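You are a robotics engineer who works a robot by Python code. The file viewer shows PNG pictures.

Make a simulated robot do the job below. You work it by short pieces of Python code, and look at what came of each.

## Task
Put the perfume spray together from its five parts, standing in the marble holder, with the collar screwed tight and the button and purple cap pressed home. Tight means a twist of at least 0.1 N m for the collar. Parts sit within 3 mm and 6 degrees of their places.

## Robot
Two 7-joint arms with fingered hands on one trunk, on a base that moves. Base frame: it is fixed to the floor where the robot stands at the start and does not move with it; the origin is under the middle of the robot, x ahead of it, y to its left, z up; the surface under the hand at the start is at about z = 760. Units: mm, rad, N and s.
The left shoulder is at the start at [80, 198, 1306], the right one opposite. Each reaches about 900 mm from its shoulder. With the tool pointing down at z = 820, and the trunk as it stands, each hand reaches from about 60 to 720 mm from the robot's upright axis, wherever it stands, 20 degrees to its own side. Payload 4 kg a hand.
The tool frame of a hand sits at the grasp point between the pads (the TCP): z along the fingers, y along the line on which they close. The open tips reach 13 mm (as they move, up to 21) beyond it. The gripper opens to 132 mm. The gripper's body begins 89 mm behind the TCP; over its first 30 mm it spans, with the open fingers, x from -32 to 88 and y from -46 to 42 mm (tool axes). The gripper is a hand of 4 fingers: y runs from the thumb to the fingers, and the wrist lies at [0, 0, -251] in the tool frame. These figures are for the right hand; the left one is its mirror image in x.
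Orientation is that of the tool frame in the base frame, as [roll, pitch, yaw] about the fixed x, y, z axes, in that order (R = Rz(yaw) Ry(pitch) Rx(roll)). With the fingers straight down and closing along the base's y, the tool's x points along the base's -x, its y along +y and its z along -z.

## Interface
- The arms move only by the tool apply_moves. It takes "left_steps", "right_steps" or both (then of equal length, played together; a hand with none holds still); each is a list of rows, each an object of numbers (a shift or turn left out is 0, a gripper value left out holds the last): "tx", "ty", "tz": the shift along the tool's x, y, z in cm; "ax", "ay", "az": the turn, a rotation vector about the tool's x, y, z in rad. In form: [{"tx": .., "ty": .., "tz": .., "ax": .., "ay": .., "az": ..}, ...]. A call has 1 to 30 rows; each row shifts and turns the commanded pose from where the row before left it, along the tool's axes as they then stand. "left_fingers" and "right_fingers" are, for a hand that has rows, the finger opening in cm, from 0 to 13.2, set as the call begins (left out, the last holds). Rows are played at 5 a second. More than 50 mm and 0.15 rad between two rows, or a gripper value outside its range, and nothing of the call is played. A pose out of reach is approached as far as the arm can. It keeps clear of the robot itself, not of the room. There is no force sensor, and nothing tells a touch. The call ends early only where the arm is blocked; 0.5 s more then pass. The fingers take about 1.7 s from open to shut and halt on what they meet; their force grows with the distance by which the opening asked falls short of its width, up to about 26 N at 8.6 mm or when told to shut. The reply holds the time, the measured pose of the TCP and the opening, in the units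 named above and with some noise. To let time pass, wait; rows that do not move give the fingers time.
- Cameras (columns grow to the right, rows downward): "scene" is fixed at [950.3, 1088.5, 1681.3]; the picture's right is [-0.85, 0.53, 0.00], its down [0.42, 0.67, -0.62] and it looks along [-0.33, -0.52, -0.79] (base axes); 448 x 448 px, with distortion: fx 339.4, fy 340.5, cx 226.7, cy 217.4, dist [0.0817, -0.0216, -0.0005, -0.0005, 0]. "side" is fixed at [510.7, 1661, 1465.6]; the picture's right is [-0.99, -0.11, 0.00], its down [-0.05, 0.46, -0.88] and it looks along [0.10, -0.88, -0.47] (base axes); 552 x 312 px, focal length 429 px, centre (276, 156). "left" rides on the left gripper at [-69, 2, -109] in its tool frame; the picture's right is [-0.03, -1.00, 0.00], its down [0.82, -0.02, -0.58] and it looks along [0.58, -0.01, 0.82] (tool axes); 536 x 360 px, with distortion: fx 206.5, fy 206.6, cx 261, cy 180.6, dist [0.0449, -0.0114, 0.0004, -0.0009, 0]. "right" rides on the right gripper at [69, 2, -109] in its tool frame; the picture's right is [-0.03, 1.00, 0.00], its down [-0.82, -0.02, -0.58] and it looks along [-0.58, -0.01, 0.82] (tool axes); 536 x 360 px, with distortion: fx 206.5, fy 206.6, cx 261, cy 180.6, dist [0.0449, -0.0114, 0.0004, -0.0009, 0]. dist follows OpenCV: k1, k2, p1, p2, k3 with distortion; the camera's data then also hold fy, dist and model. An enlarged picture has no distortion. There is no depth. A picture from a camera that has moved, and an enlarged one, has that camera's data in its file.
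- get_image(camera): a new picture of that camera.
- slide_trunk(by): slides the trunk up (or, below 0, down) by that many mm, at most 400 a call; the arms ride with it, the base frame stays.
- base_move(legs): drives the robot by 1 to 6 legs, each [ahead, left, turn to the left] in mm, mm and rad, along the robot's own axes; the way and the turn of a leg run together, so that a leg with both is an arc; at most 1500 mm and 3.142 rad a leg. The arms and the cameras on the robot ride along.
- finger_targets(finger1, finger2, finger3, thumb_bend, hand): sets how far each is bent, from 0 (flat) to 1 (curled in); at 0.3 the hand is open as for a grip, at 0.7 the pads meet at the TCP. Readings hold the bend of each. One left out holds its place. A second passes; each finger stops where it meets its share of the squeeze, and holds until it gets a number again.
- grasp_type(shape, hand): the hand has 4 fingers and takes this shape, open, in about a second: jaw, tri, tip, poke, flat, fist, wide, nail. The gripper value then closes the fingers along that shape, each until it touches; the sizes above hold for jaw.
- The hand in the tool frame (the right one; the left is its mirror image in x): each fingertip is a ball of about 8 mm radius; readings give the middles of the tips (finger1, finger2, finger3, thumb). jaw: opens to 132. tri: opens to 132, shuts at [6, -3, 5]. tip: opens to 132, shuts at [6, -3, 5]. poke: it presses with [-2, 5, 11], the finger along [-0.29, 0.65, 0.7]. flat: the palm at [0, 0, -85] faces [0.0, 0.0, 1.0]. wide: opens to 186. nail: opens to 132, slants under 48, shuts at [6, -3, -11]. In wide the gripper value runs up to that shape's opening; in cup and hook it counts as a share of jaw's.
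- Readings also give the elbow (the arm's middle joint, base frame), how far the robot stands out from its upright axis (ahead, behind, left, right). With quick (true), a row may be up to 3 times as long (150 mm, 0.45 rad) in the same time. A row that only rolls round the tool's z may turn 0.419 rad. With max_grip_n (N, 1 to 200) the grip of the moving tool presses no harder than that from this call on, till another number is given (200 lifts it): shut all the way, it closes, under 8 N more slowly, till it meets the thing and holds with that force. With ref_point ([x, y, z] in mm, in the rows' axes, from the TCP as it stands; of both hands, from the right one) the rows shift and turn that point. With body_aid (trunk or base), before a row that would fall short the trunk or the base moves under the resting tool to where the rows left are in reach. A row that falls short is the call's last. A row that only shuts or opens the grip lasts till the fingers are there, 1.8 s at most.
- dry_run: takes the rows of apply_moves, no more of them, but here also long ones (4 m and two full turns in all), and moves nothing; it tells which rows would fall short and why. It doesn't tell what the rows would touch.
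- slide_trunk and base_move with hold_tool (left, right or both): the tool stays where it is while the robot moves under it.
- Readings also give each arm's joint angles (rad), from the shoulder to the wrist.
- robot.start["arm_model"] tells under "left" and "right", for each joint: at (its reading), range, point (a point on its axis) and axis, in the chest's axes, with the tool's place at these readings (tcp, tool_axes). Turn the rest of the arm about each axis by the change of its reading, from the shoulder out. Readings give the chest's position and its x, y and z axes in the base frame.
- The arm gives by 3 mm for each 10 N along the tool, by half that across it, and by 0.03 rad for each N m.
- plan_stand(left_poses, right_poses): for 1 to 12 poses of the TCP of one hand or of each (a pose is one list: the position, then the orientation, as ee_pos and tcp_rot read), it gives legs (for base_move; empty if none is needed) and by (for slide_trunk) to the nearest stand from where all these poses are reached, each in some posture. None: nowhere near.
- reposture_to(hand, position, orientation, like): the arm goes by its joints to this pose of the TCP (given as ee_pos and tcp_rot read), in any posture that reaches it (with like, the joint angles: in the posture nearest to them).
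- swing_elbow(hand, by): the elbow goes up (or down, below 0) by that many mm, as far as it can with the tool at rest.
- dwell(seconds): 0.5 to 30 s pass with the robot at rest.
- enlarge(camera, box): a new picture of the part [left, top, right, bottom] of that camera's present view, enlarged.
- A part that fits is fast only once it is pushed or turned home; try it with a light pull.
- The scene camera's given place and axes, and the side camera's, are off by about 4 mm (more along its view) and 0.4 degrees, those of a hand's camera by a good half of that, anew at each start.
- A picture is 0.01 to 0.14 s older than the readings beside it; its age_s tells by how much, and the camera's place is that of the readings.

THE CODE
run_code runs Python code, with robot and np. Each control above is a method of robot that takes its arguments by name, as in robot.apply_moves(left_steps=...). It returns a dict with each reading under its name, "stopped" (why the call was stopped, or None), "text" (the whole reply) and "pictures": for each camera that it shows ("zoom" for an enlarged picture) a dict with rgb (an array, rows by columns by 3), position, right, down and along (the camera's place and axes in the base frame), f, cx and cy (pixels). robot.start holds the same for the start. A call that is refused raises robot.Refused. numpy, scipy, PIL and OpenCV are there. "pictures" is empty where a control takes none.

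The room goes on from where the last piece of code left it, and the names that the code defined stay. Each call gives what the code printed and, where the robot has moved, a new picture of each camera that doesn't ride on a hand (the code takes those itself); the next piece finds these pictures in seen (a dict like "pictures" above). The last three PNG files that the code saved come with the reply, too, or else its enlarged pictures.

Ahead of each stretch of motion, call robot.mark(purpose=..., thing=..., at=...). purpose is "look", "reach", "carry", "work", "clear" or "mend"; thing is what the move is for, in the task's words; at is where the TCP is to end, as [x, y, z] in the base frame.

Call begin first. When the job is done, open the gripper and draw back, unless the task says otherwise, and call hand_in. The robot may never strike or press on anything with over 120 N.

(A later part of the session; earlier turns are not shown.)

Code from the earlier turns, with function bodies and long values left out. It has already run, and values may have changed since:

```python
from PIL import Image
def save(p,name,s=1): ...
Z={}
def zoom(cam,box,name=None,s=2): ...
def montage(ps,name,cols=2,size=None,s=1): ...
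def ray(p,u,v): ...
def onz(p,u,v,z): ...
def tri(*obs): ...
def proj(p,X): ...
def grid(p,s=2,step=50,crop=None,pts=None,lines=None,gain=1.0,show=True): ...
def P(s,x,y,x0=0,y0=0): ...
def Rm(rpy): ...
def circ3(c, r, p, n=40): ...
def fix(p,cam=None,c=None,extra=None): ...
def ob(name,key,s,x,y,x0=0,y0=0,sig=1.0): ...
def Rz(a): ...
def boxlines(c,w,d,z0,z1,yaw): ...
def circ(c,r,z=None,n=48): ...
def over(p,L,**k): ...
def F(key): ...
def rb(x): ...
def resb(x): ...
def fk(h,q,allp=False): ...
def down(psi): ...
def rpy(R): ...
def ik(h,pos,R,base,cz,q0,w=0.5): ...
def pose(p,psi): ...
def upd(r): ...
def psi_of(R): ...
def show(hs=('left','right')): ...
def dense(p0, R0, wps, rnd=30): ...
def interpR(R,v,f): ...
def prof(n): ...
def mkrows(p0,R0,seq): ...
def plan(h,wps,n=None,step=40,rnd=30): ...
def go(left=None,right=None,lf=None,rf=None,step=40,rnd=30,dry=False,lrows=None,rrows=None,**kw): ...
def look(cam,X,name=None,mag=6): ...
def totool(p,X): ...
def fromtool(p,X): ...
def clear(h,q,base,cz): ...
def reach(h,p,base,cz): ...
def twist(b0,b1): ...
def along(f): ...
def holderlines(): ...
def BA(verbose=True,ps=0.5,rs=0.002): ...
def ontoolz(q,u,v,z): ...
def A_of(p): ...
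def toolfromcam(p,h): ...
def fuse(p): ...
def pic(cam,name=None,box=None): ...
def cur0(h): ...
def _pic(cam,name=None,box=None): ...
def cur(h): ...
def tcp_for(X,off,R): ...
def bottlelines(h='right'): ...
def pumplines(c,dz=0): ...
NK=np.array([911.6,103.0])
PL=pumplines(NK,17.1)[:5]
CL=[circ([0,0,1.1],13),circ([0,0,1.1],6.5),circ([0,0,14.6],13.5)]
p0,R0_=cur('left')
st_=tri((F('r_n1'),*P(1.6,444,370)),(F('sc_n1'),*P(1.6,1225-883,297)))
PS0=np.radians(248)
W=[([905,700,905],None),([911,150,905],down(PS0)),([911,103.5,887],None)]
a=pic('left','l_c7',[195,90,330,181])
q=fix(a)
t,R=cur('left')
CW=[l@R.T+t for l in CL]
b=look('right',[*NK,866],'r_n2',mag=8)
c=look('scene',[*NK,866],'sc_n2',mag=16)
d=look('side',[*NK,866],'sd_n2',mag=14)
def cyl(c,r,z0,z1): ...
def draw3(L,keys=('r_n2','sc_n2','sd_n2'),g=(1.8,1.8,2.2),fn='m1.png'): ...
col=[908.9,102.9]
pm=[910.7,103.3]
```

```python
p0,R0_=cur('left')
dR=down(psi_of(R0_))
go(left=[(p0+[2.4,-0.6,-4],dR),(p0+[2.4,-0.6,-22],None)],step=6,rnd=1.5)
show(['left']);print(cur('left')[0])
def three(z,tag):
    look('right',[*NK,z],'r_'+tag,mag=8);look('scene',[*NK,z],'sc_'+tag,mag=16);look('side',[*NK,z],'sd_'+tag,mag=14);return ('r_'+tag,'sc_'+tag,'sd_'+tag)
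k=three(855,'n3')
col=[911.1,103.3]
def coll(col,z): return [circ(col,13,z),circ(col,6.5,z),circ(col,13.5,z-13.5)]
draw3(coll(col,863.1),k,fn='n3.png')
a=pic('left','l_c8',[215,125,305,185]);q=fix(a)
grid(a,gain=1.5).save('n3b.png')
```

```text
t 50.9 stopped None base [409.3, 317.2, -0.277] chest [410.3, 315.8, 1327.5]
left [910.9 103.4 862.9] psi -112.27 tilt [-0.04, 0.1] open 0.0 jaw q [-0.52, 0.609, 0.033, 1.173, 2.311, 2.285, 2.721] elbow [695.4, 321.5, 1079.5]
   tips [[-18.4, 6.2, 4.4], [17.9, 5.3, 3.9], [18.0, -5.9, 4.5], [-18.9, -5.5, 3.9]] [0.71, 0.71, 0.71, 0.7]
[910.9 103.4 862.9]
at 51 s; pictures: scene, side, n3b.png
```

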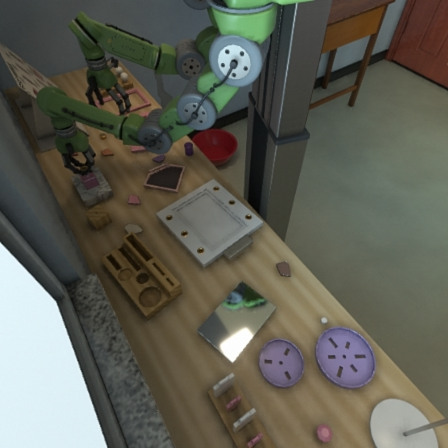

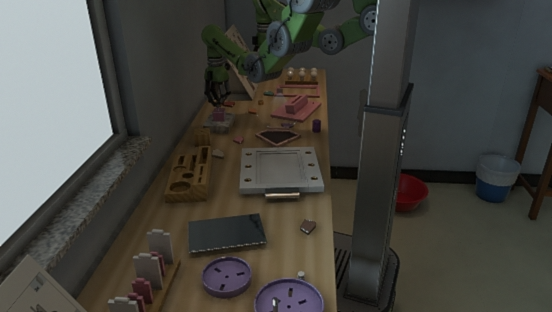

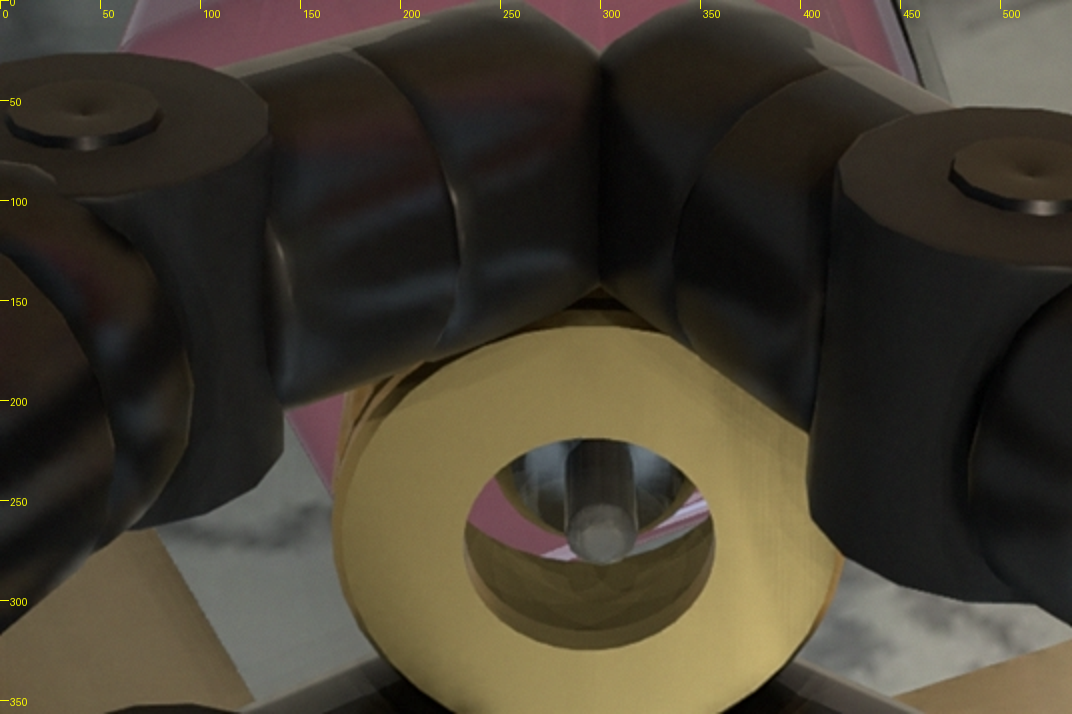

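View /workdir/runs/start0/n3.png

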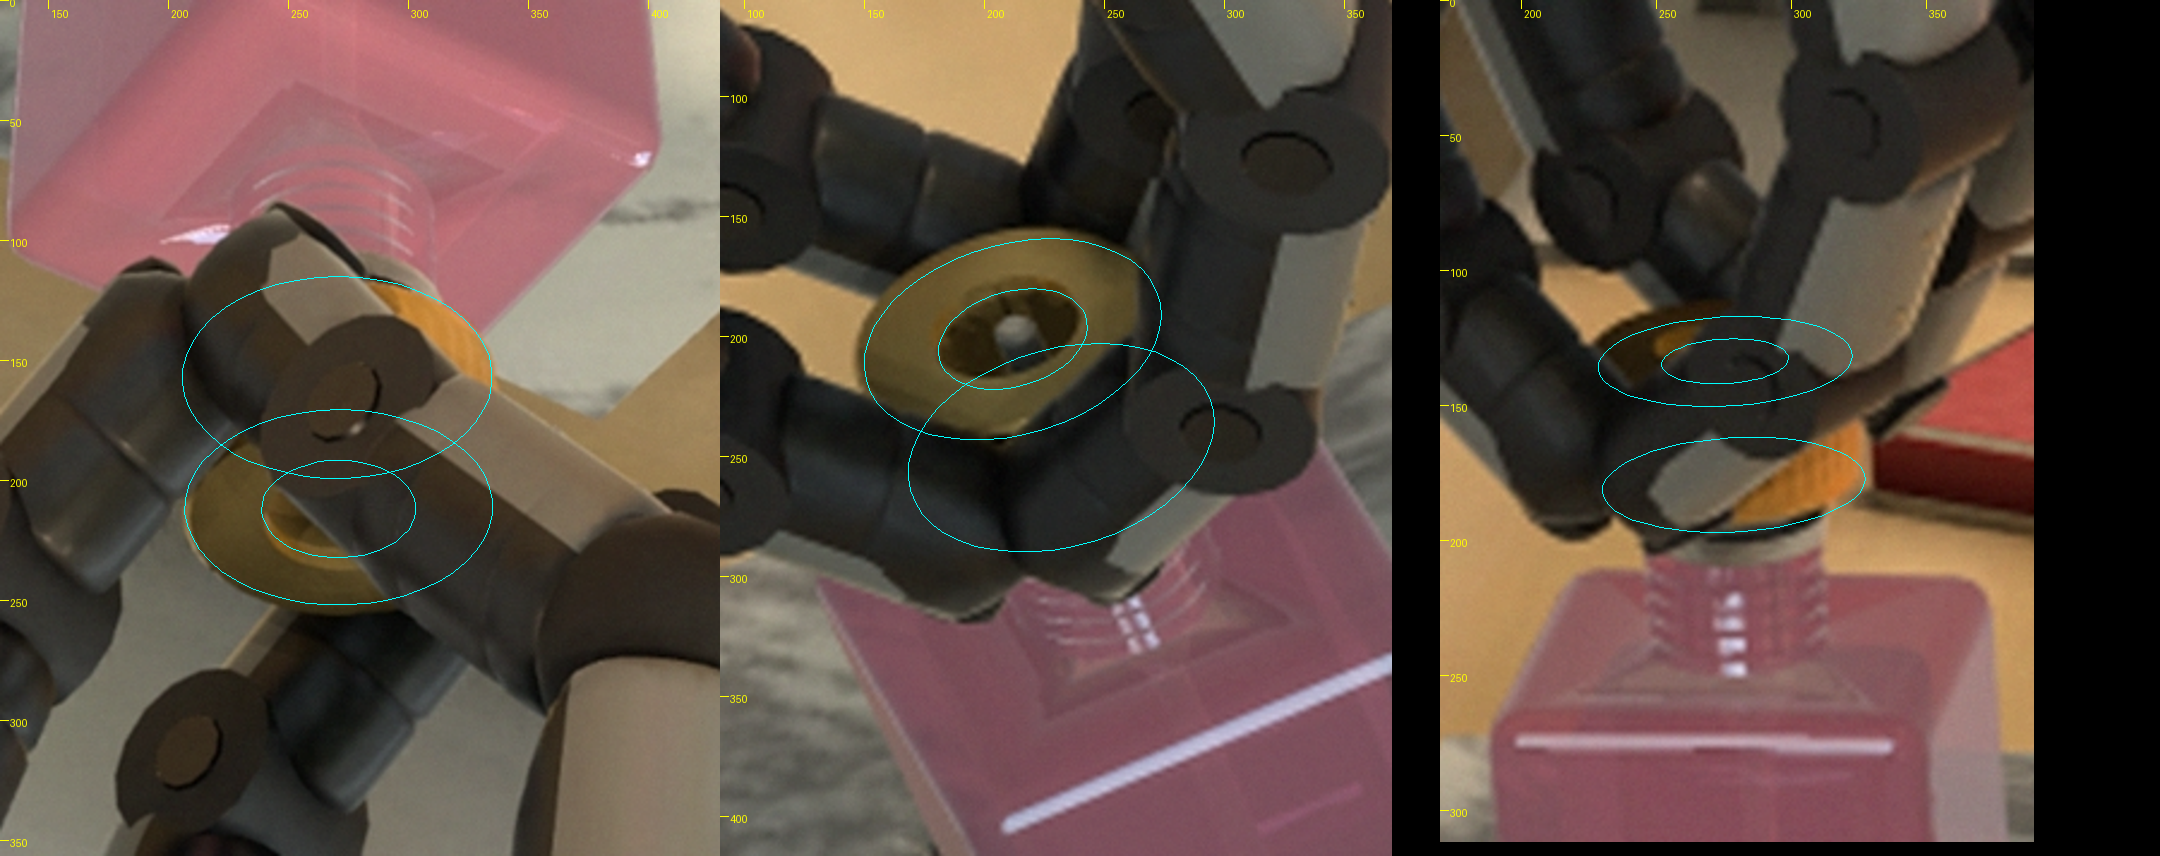

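```python
def draw3(L,keys,g=(1.8,1.8,2.2),fn='m1.png'):
    montage([over(Z[keys[0]],L,gain=g[0],s=2,crop=(130,0,430,357)),over(Z[keys[1]],L,gain=g[1],s=2,crop=(90,60,390,417)),over(Z[keys[2]],L,gain=g[2],s=2.25,crop=(150,0,410,312))],fn,cols=3)
p0,R0_=cur('left')
go(left=[(p0+[-0.3,0,-12.5],None)],step=3.5)
show(['left']);print(cur('left')[0])
k=three(850,'n4')
draw3(coll(col,852.2),k,fn='m1.png')
a=pic('left','l_c9',[215,125,305,185]);q=fix(a)
grid(a,gain=1.5).save('m2.png')
```

```text
t 52.3 stopped None base [409.3, 317.2, -0.277] chest [410.8, 316.0, 1327.5]
left [910.9 104.2 853.3] psi -112.35 tilt [0.05, -0.15] open 0.0 jaw q [-0.522, 0.611, 0.014, 1.161, 2.346, 2.232, 2.756] elbow [694.3, 326.6, 1075.0]
   tips [[-18.4, 6.2, 4.4], [18.4, 3.1, 4.5], [17.8, -4.9, 3.1], [-18.9, -5.5, 3.9]] [0.71, 0.72, 0.72, 0.7]
[910.9 104.2 853.3]
at 52 s; pictures: scene, side, m1.png, m2.png
```

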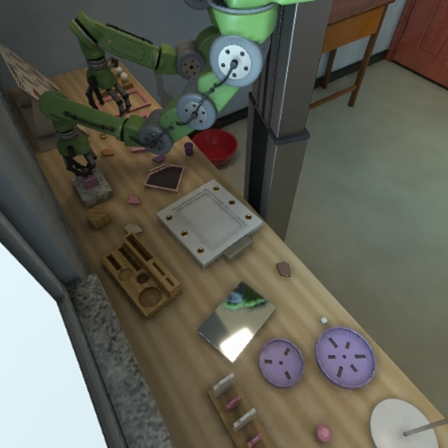

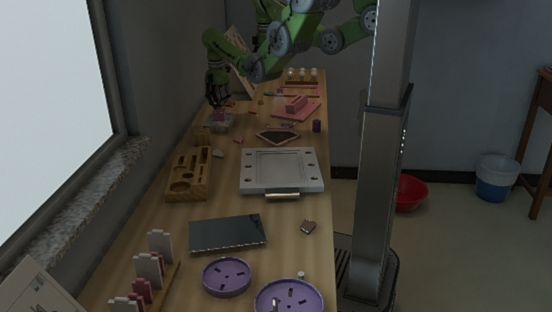

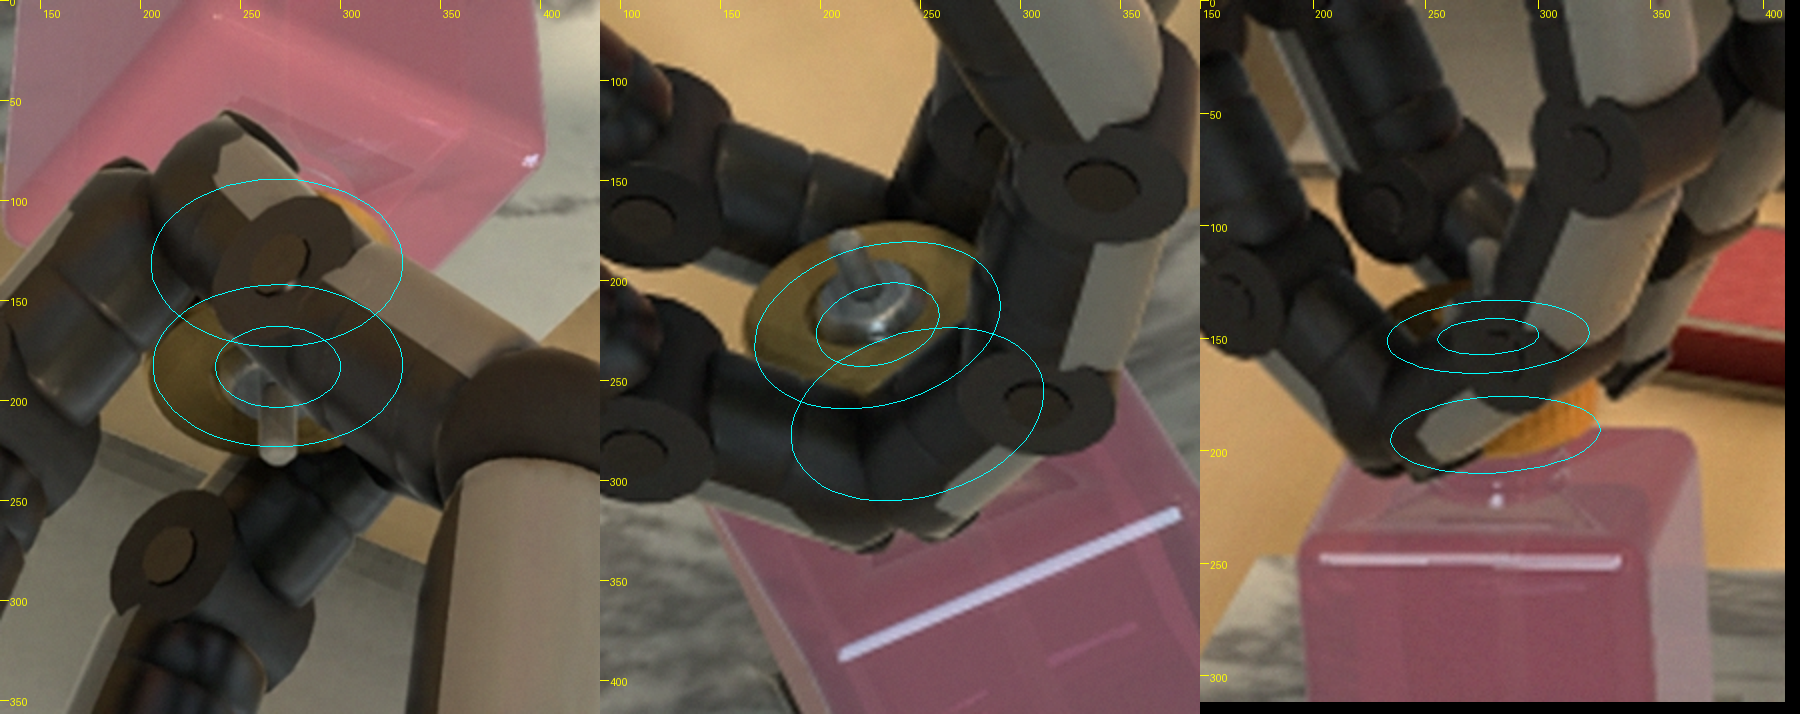

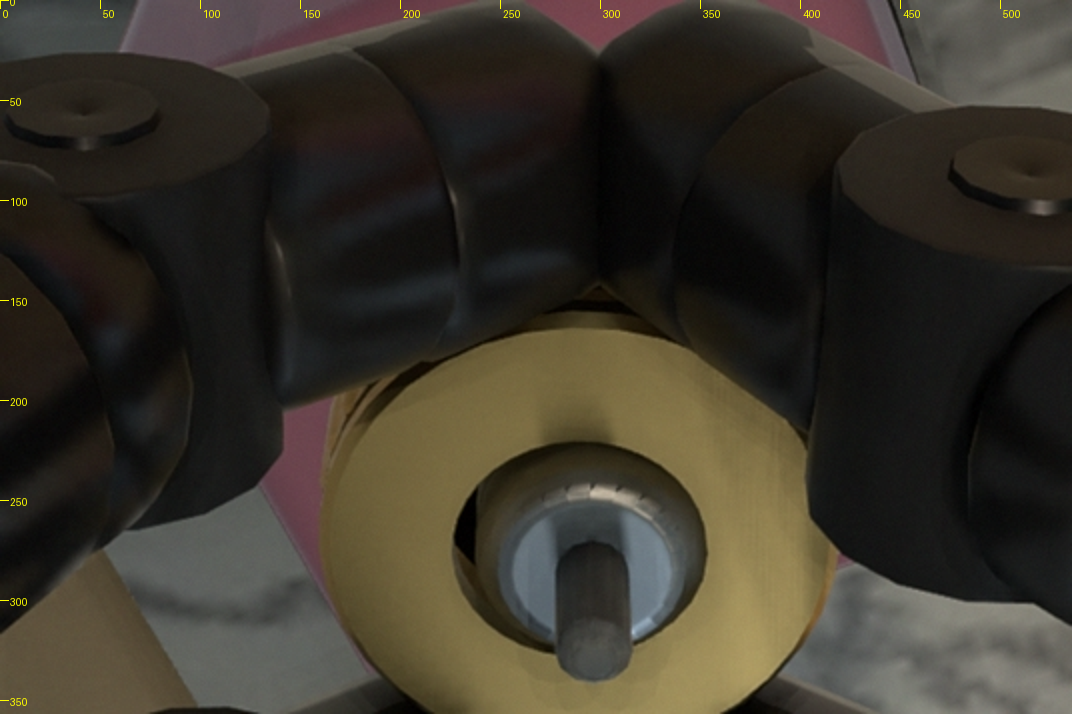

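```python
def holder_state(tag):
    a=pic('scene','sc_H'+tag,[66,163,120,217]);return a
H0=holder_state('0')
robot.mark(purpose='work',thing='collar',at=[911.3,103.2,848])
rows=[{'tx':-0.04,'ty':0.05,'az':0.1}]+[{'az':0.25}]*8
upd(robot.apply_moves(left_steps=rows,max_grip_n=12))
show(['left']);print(cur('left')[0])
k=three(850,'n5')
draw3(coll([911.4,103.1],852.2),k,fn='m1.png')
a=pic('left','l_c10',[215,125,305,185]);q=fix(a)
grid(a,gain=1.5).save('m2.png')
H1=holder_state('1');montage([over(H0,holderlines()[7:9],gain=1.5,s=1.8),over(H1,holderlines()[7:9],gain=1.5,s=1.8)],'m3.png')
```

```text
t 54.6 stopped None base [409.2, 317.2, -0.277] chest [411.1, 316.3, 1327.2]
left [911.4 102.6 850.6] psi 127.33 tilt [0.04, 0.11] open 0.0 jaw q [-0.524, 0.55, 0.161, 1.054, 2.365, 2.199, 0.677] elbow [699.2, 321.7, 1078.9]
   tips [[-18.0, 3.2, 2.9], [17.3, 0.5, 2.9], [18.2, -5.5, 2.9], [-19.3, -3.6, 4.3]] [0.72, 0.73, 0.72, 0.7]
[911.4 102.6 850.6]
at 56 s; pictures: scene, side, m1.png, m2.png, m3.png
```

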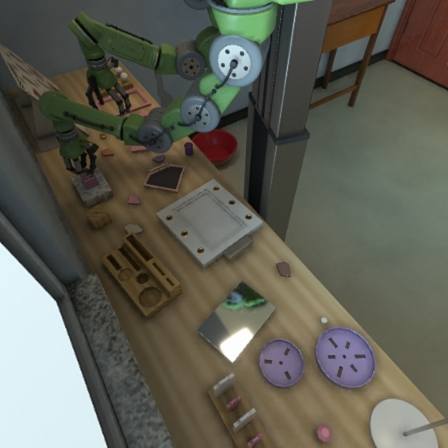

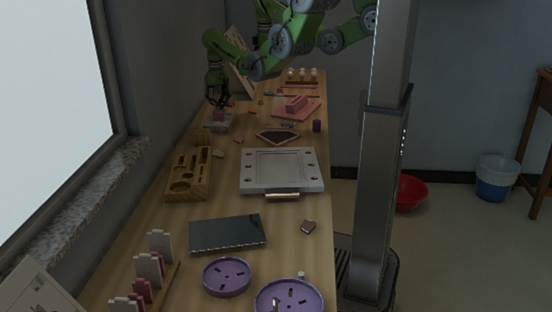

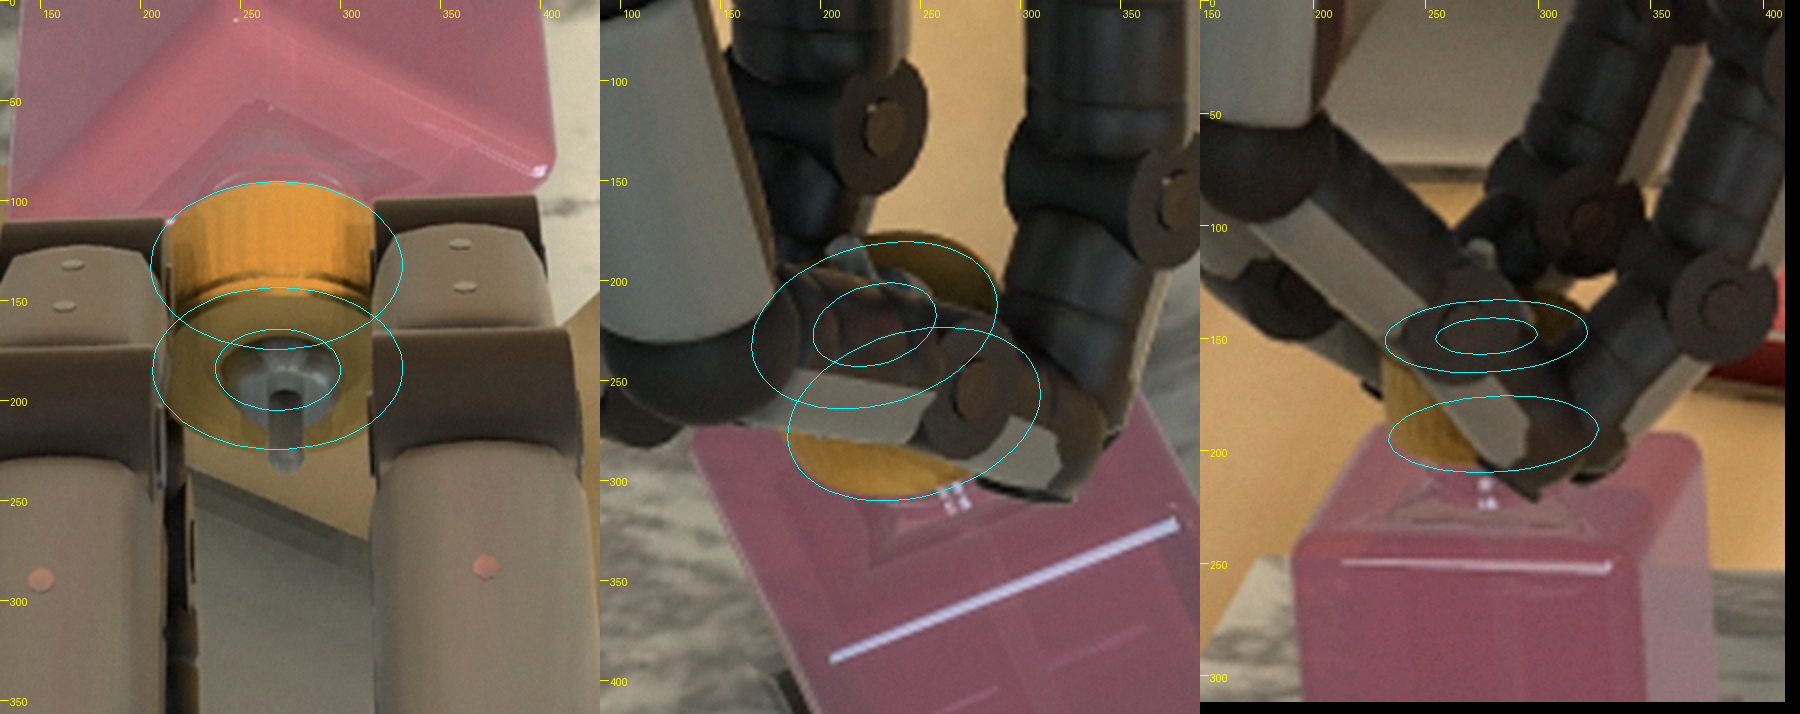

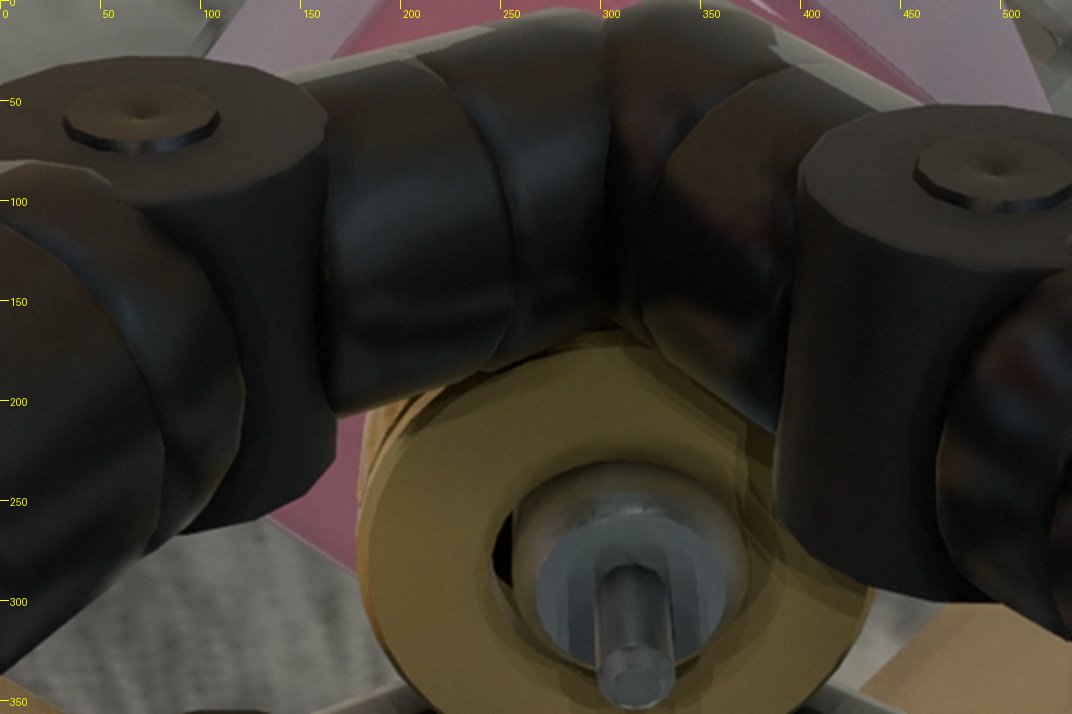

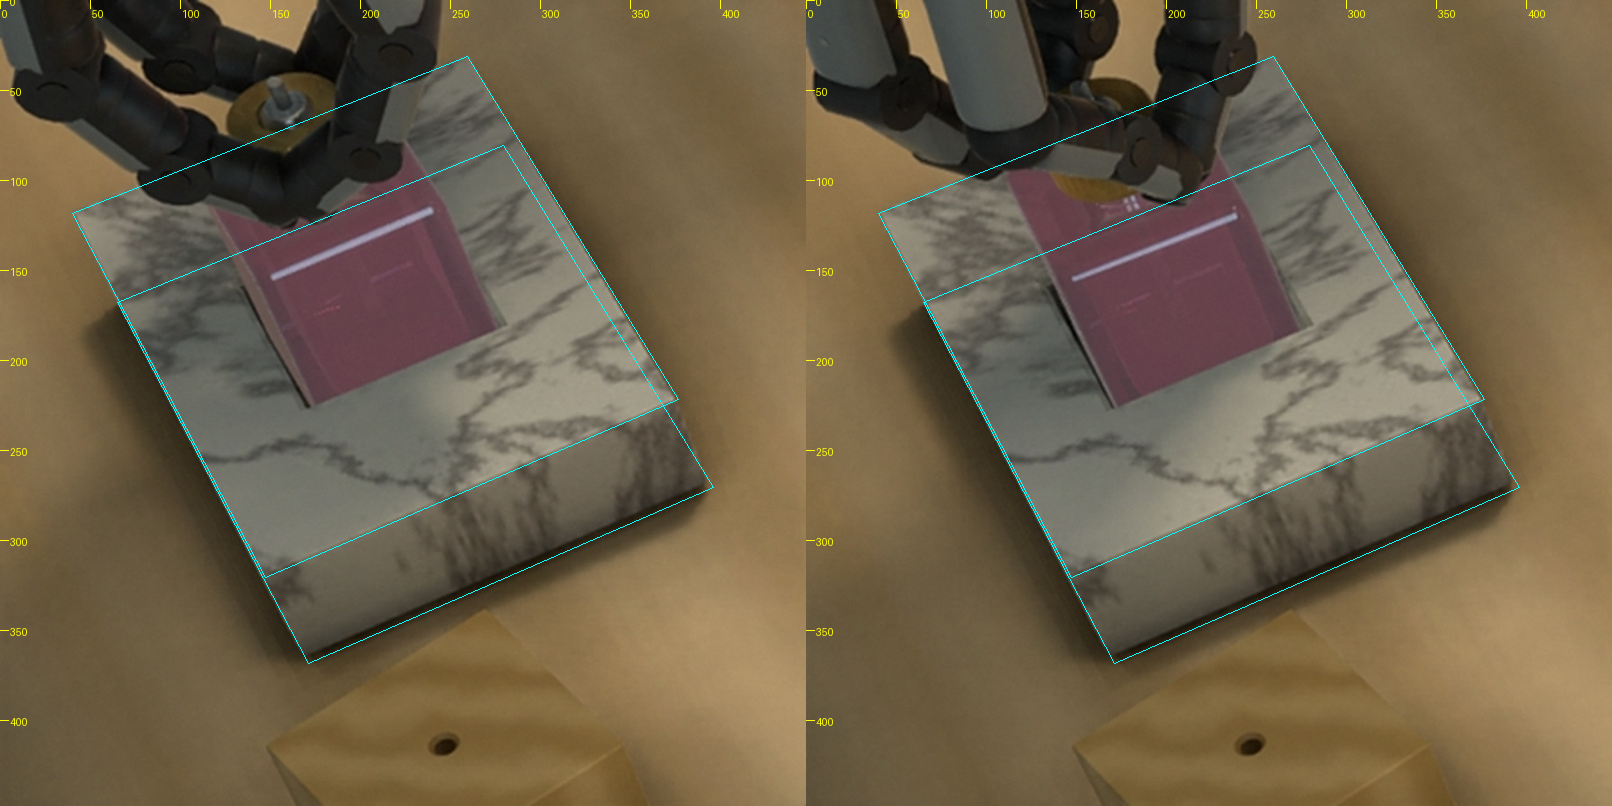

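```python
rows=[{'az':0.12,'tz':0.05,'ty':-0.05}]+[{'az':0.29}]*4+[{'az':0.14,'tz':0.06}]+[{'az':0.29}]*3+[{'az':0.15}]
upd(robot.apply_moves(left_steps=rows))
show(['left']);print(cur('left')[0])
k=three(850,'n6')
draw3(coll([911.4,103.1],852.2),k,fn='m1.png')
a=pic('left','l_c11',[215,135,305,195]);q=fix(a)
grid(a,gain=1.5).save('m2.png')
H2=holder_state('2');montage([over(H1,holderlines()[7:9],gain=1.5,s=1.8),over(H2,holderlines()[7:9],gain=1.5,s=1.8)],'m3.png')
```

```text
t 58.5 stopped None base [409.3, 317.2, -0.277] chest [411.5, 316.5, 1327.2]
left [911.2 102.1 849.6] psi -12.50 tilt [-0.16, -0.09] open 0.0 jaw q [-0.52, 0.459, 0.386, 0.878, 2.409, 2.133, -1.726] elbow [697.2, 323.9, 1091.6]
   tips [[-18.2, 3.7, 3.6], [17.3, 0.5, 2.9], [17.6, -5.0, 5.5], [-18.9, -3.3, 4.9]] [0.72, 0.73, 0.71, 0.7]
[911.2 102.1 849.6]
at 59 s; pictures: scene, side, m1.png, m2.png, m3.png
```

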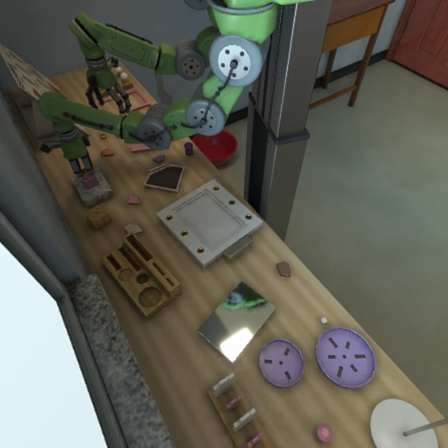

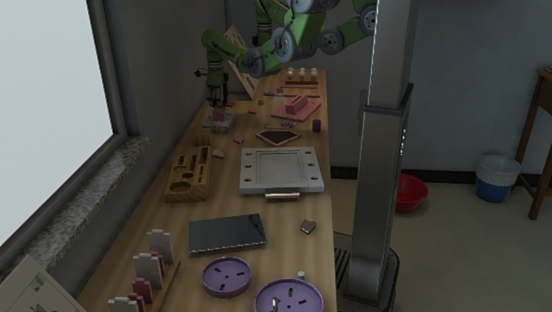

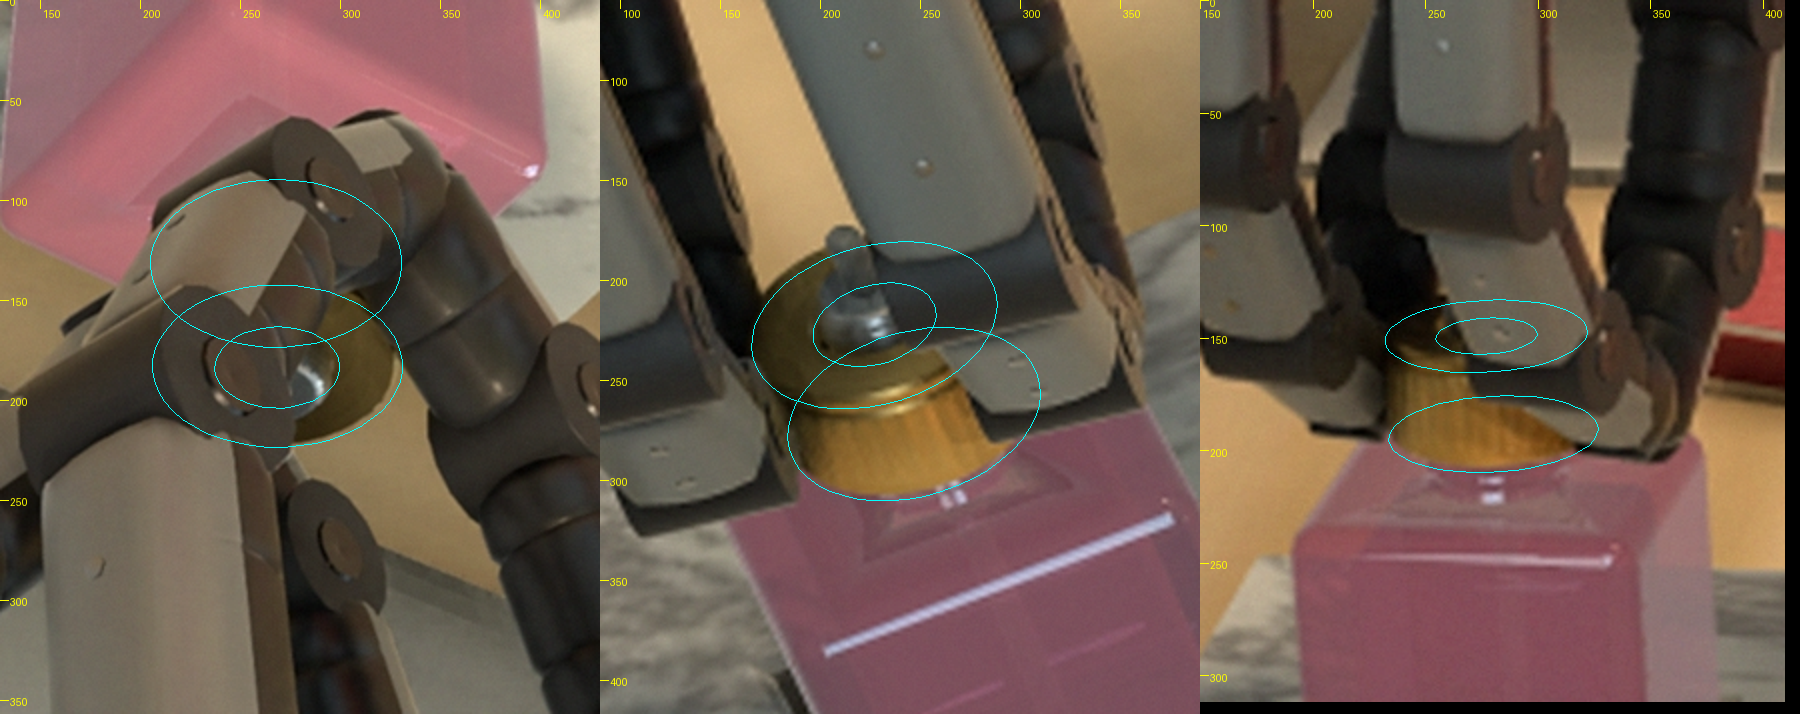

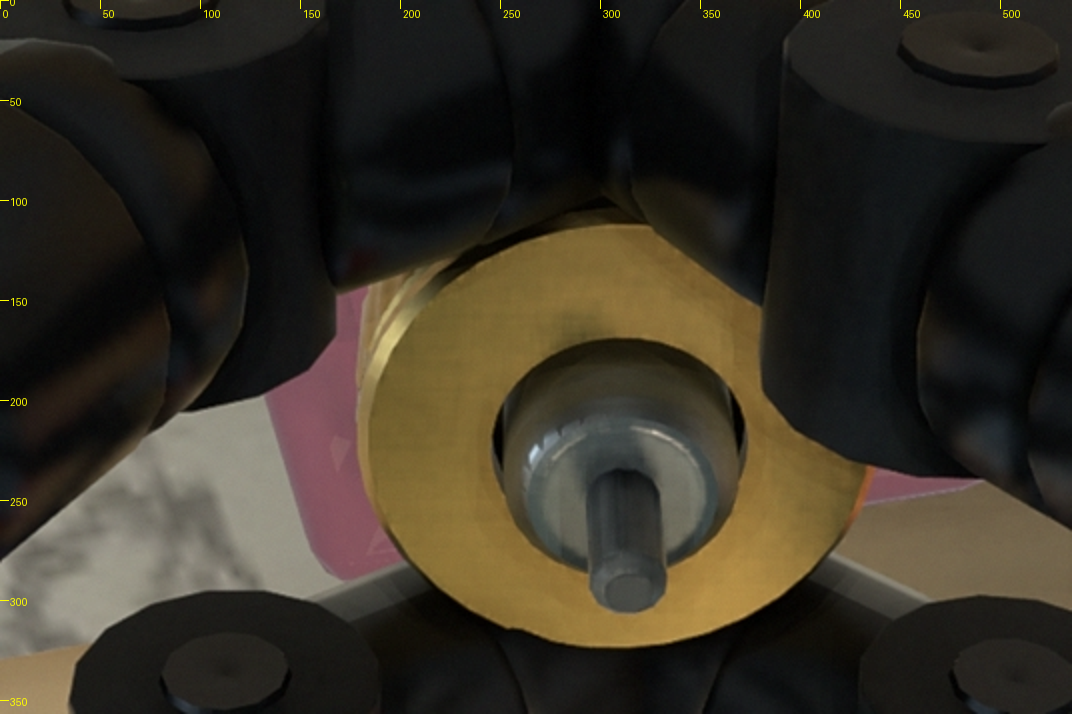

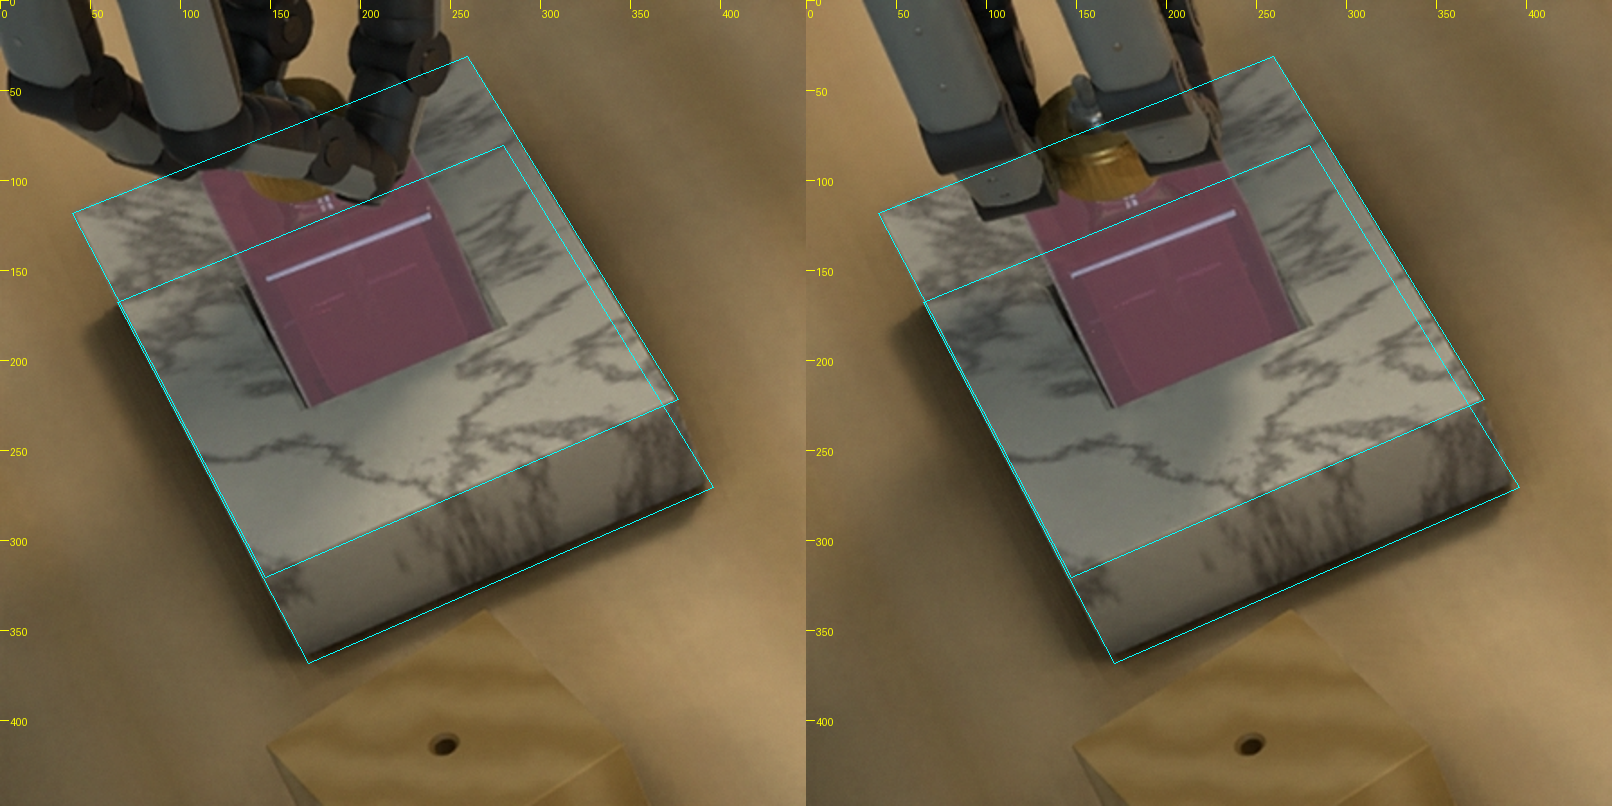

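```python
from scipy.ndimage import gaussian_filter, map_coordinates
def topface(key,uv,zt,n=400,R=14.5):
    q=fix(Z[key]);c=ontoolz(q,*P(2,*uv),zt)
    xs=np.linspace(-R,R,n);X,Y=np.meshgrid(xs,xs,indexing='ij')
    Pp=np.stack([X+c[0],-Y+c[1],0*X+zt],-1).reshape(-1,3)
    U=proj(q,fromtool(q,Pp));g=Z[key]['rgb'].astype(float)[...,:2].mean(2)
    I=map_coordinates(g,[U[:,1],U[:,0]],order=1).reshape(n,n)
    r=np.hypot(X,Y);m=((r>7)&(r<12.5)).astype(float)
    lo=gaussian_filter(I*m,14)/(gaussian_filter(m,14)+1e-6)
    H=(gaussian_filter(I,1.5)-lo)/(lo+1)*m
    return Image.fromarray(np.clip(128+H*2500,0,255).astype(np.uint8)).convert('RGB'),c
ims=[]
for key,uv,zt in [('l_c8',(590,540),-1.5),('l_c9',(580,545),-2.5),('l_c10',(618,564),-3),('l_c11',(619,441),-3)]:
    im,c=topface(key,uv,zt);ims.append(im);print(key,c)
montage(ims,'m1.png',cols=4)
```

```text
l_c8 [-0.6  0.3 -1.5]
l_c9 [-1.   0.8 -2.5]
l_c10 [-0.2 -1.1 -3. ]
l_c11 [-0.4 -1.2 -3. ]
at 59 s; pictures: m1.png
```

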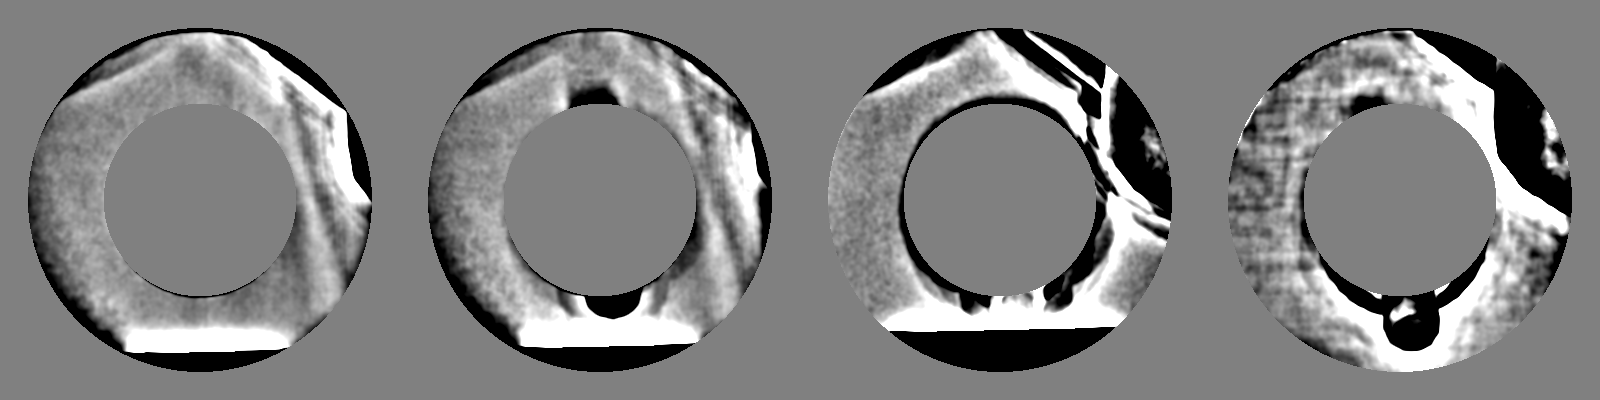

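```python
rows=[{'az':0.14,'tz':0.04}]+[{'az':0.27}]*3+[{'az':0.15}]
upd(robot.apply_moves(left_steps=rows))
show(['left']);print(cur('left')[0])
k=three(850,'n7')
draw3(coll([911.4,103.1],852.2),k,fn='m1.png')
a=pic('left','l_c12',[215,135,305,195]);q=fix(a)
montage([grid(Z['l_c11'],gain=1.5,s=1.7),grid(a,gain=1.5,s=1.7)],'m2.png')
H3=holder_state('3');montage([over(H2,holderlines()[7:9],gain=1.5,s=1.8),over(H3,holderlines()[7:9],gain=1.5,s=1.8)],'m3.png')
```

```text
t 60.1 stopped None base [409.2, 317.2, -0.277] chest [410.5, 316.2, 1324.2]
left [910.5 102.3 848.5] psi -75.40 tilt [-0.07, -0.09] open 0.0 jaw q [-0.522, 0.422, 0.49, 0.794, 2.421, 2.107, -2.81] elbow [696.9, 326.7, 1094.5]
   tips [[-18.2, 5.4, 4.7], [17.3, 0.5, 2.9], [18.0, -5.1, 5.7], [-19.2, -0.5, 3.5]] [0.71, 0.73, 0.71, 0.7]
[910.5 102.3 848.5]
at 63 s; pictures: scene, side, m1.png, m2.png, m3.png
```

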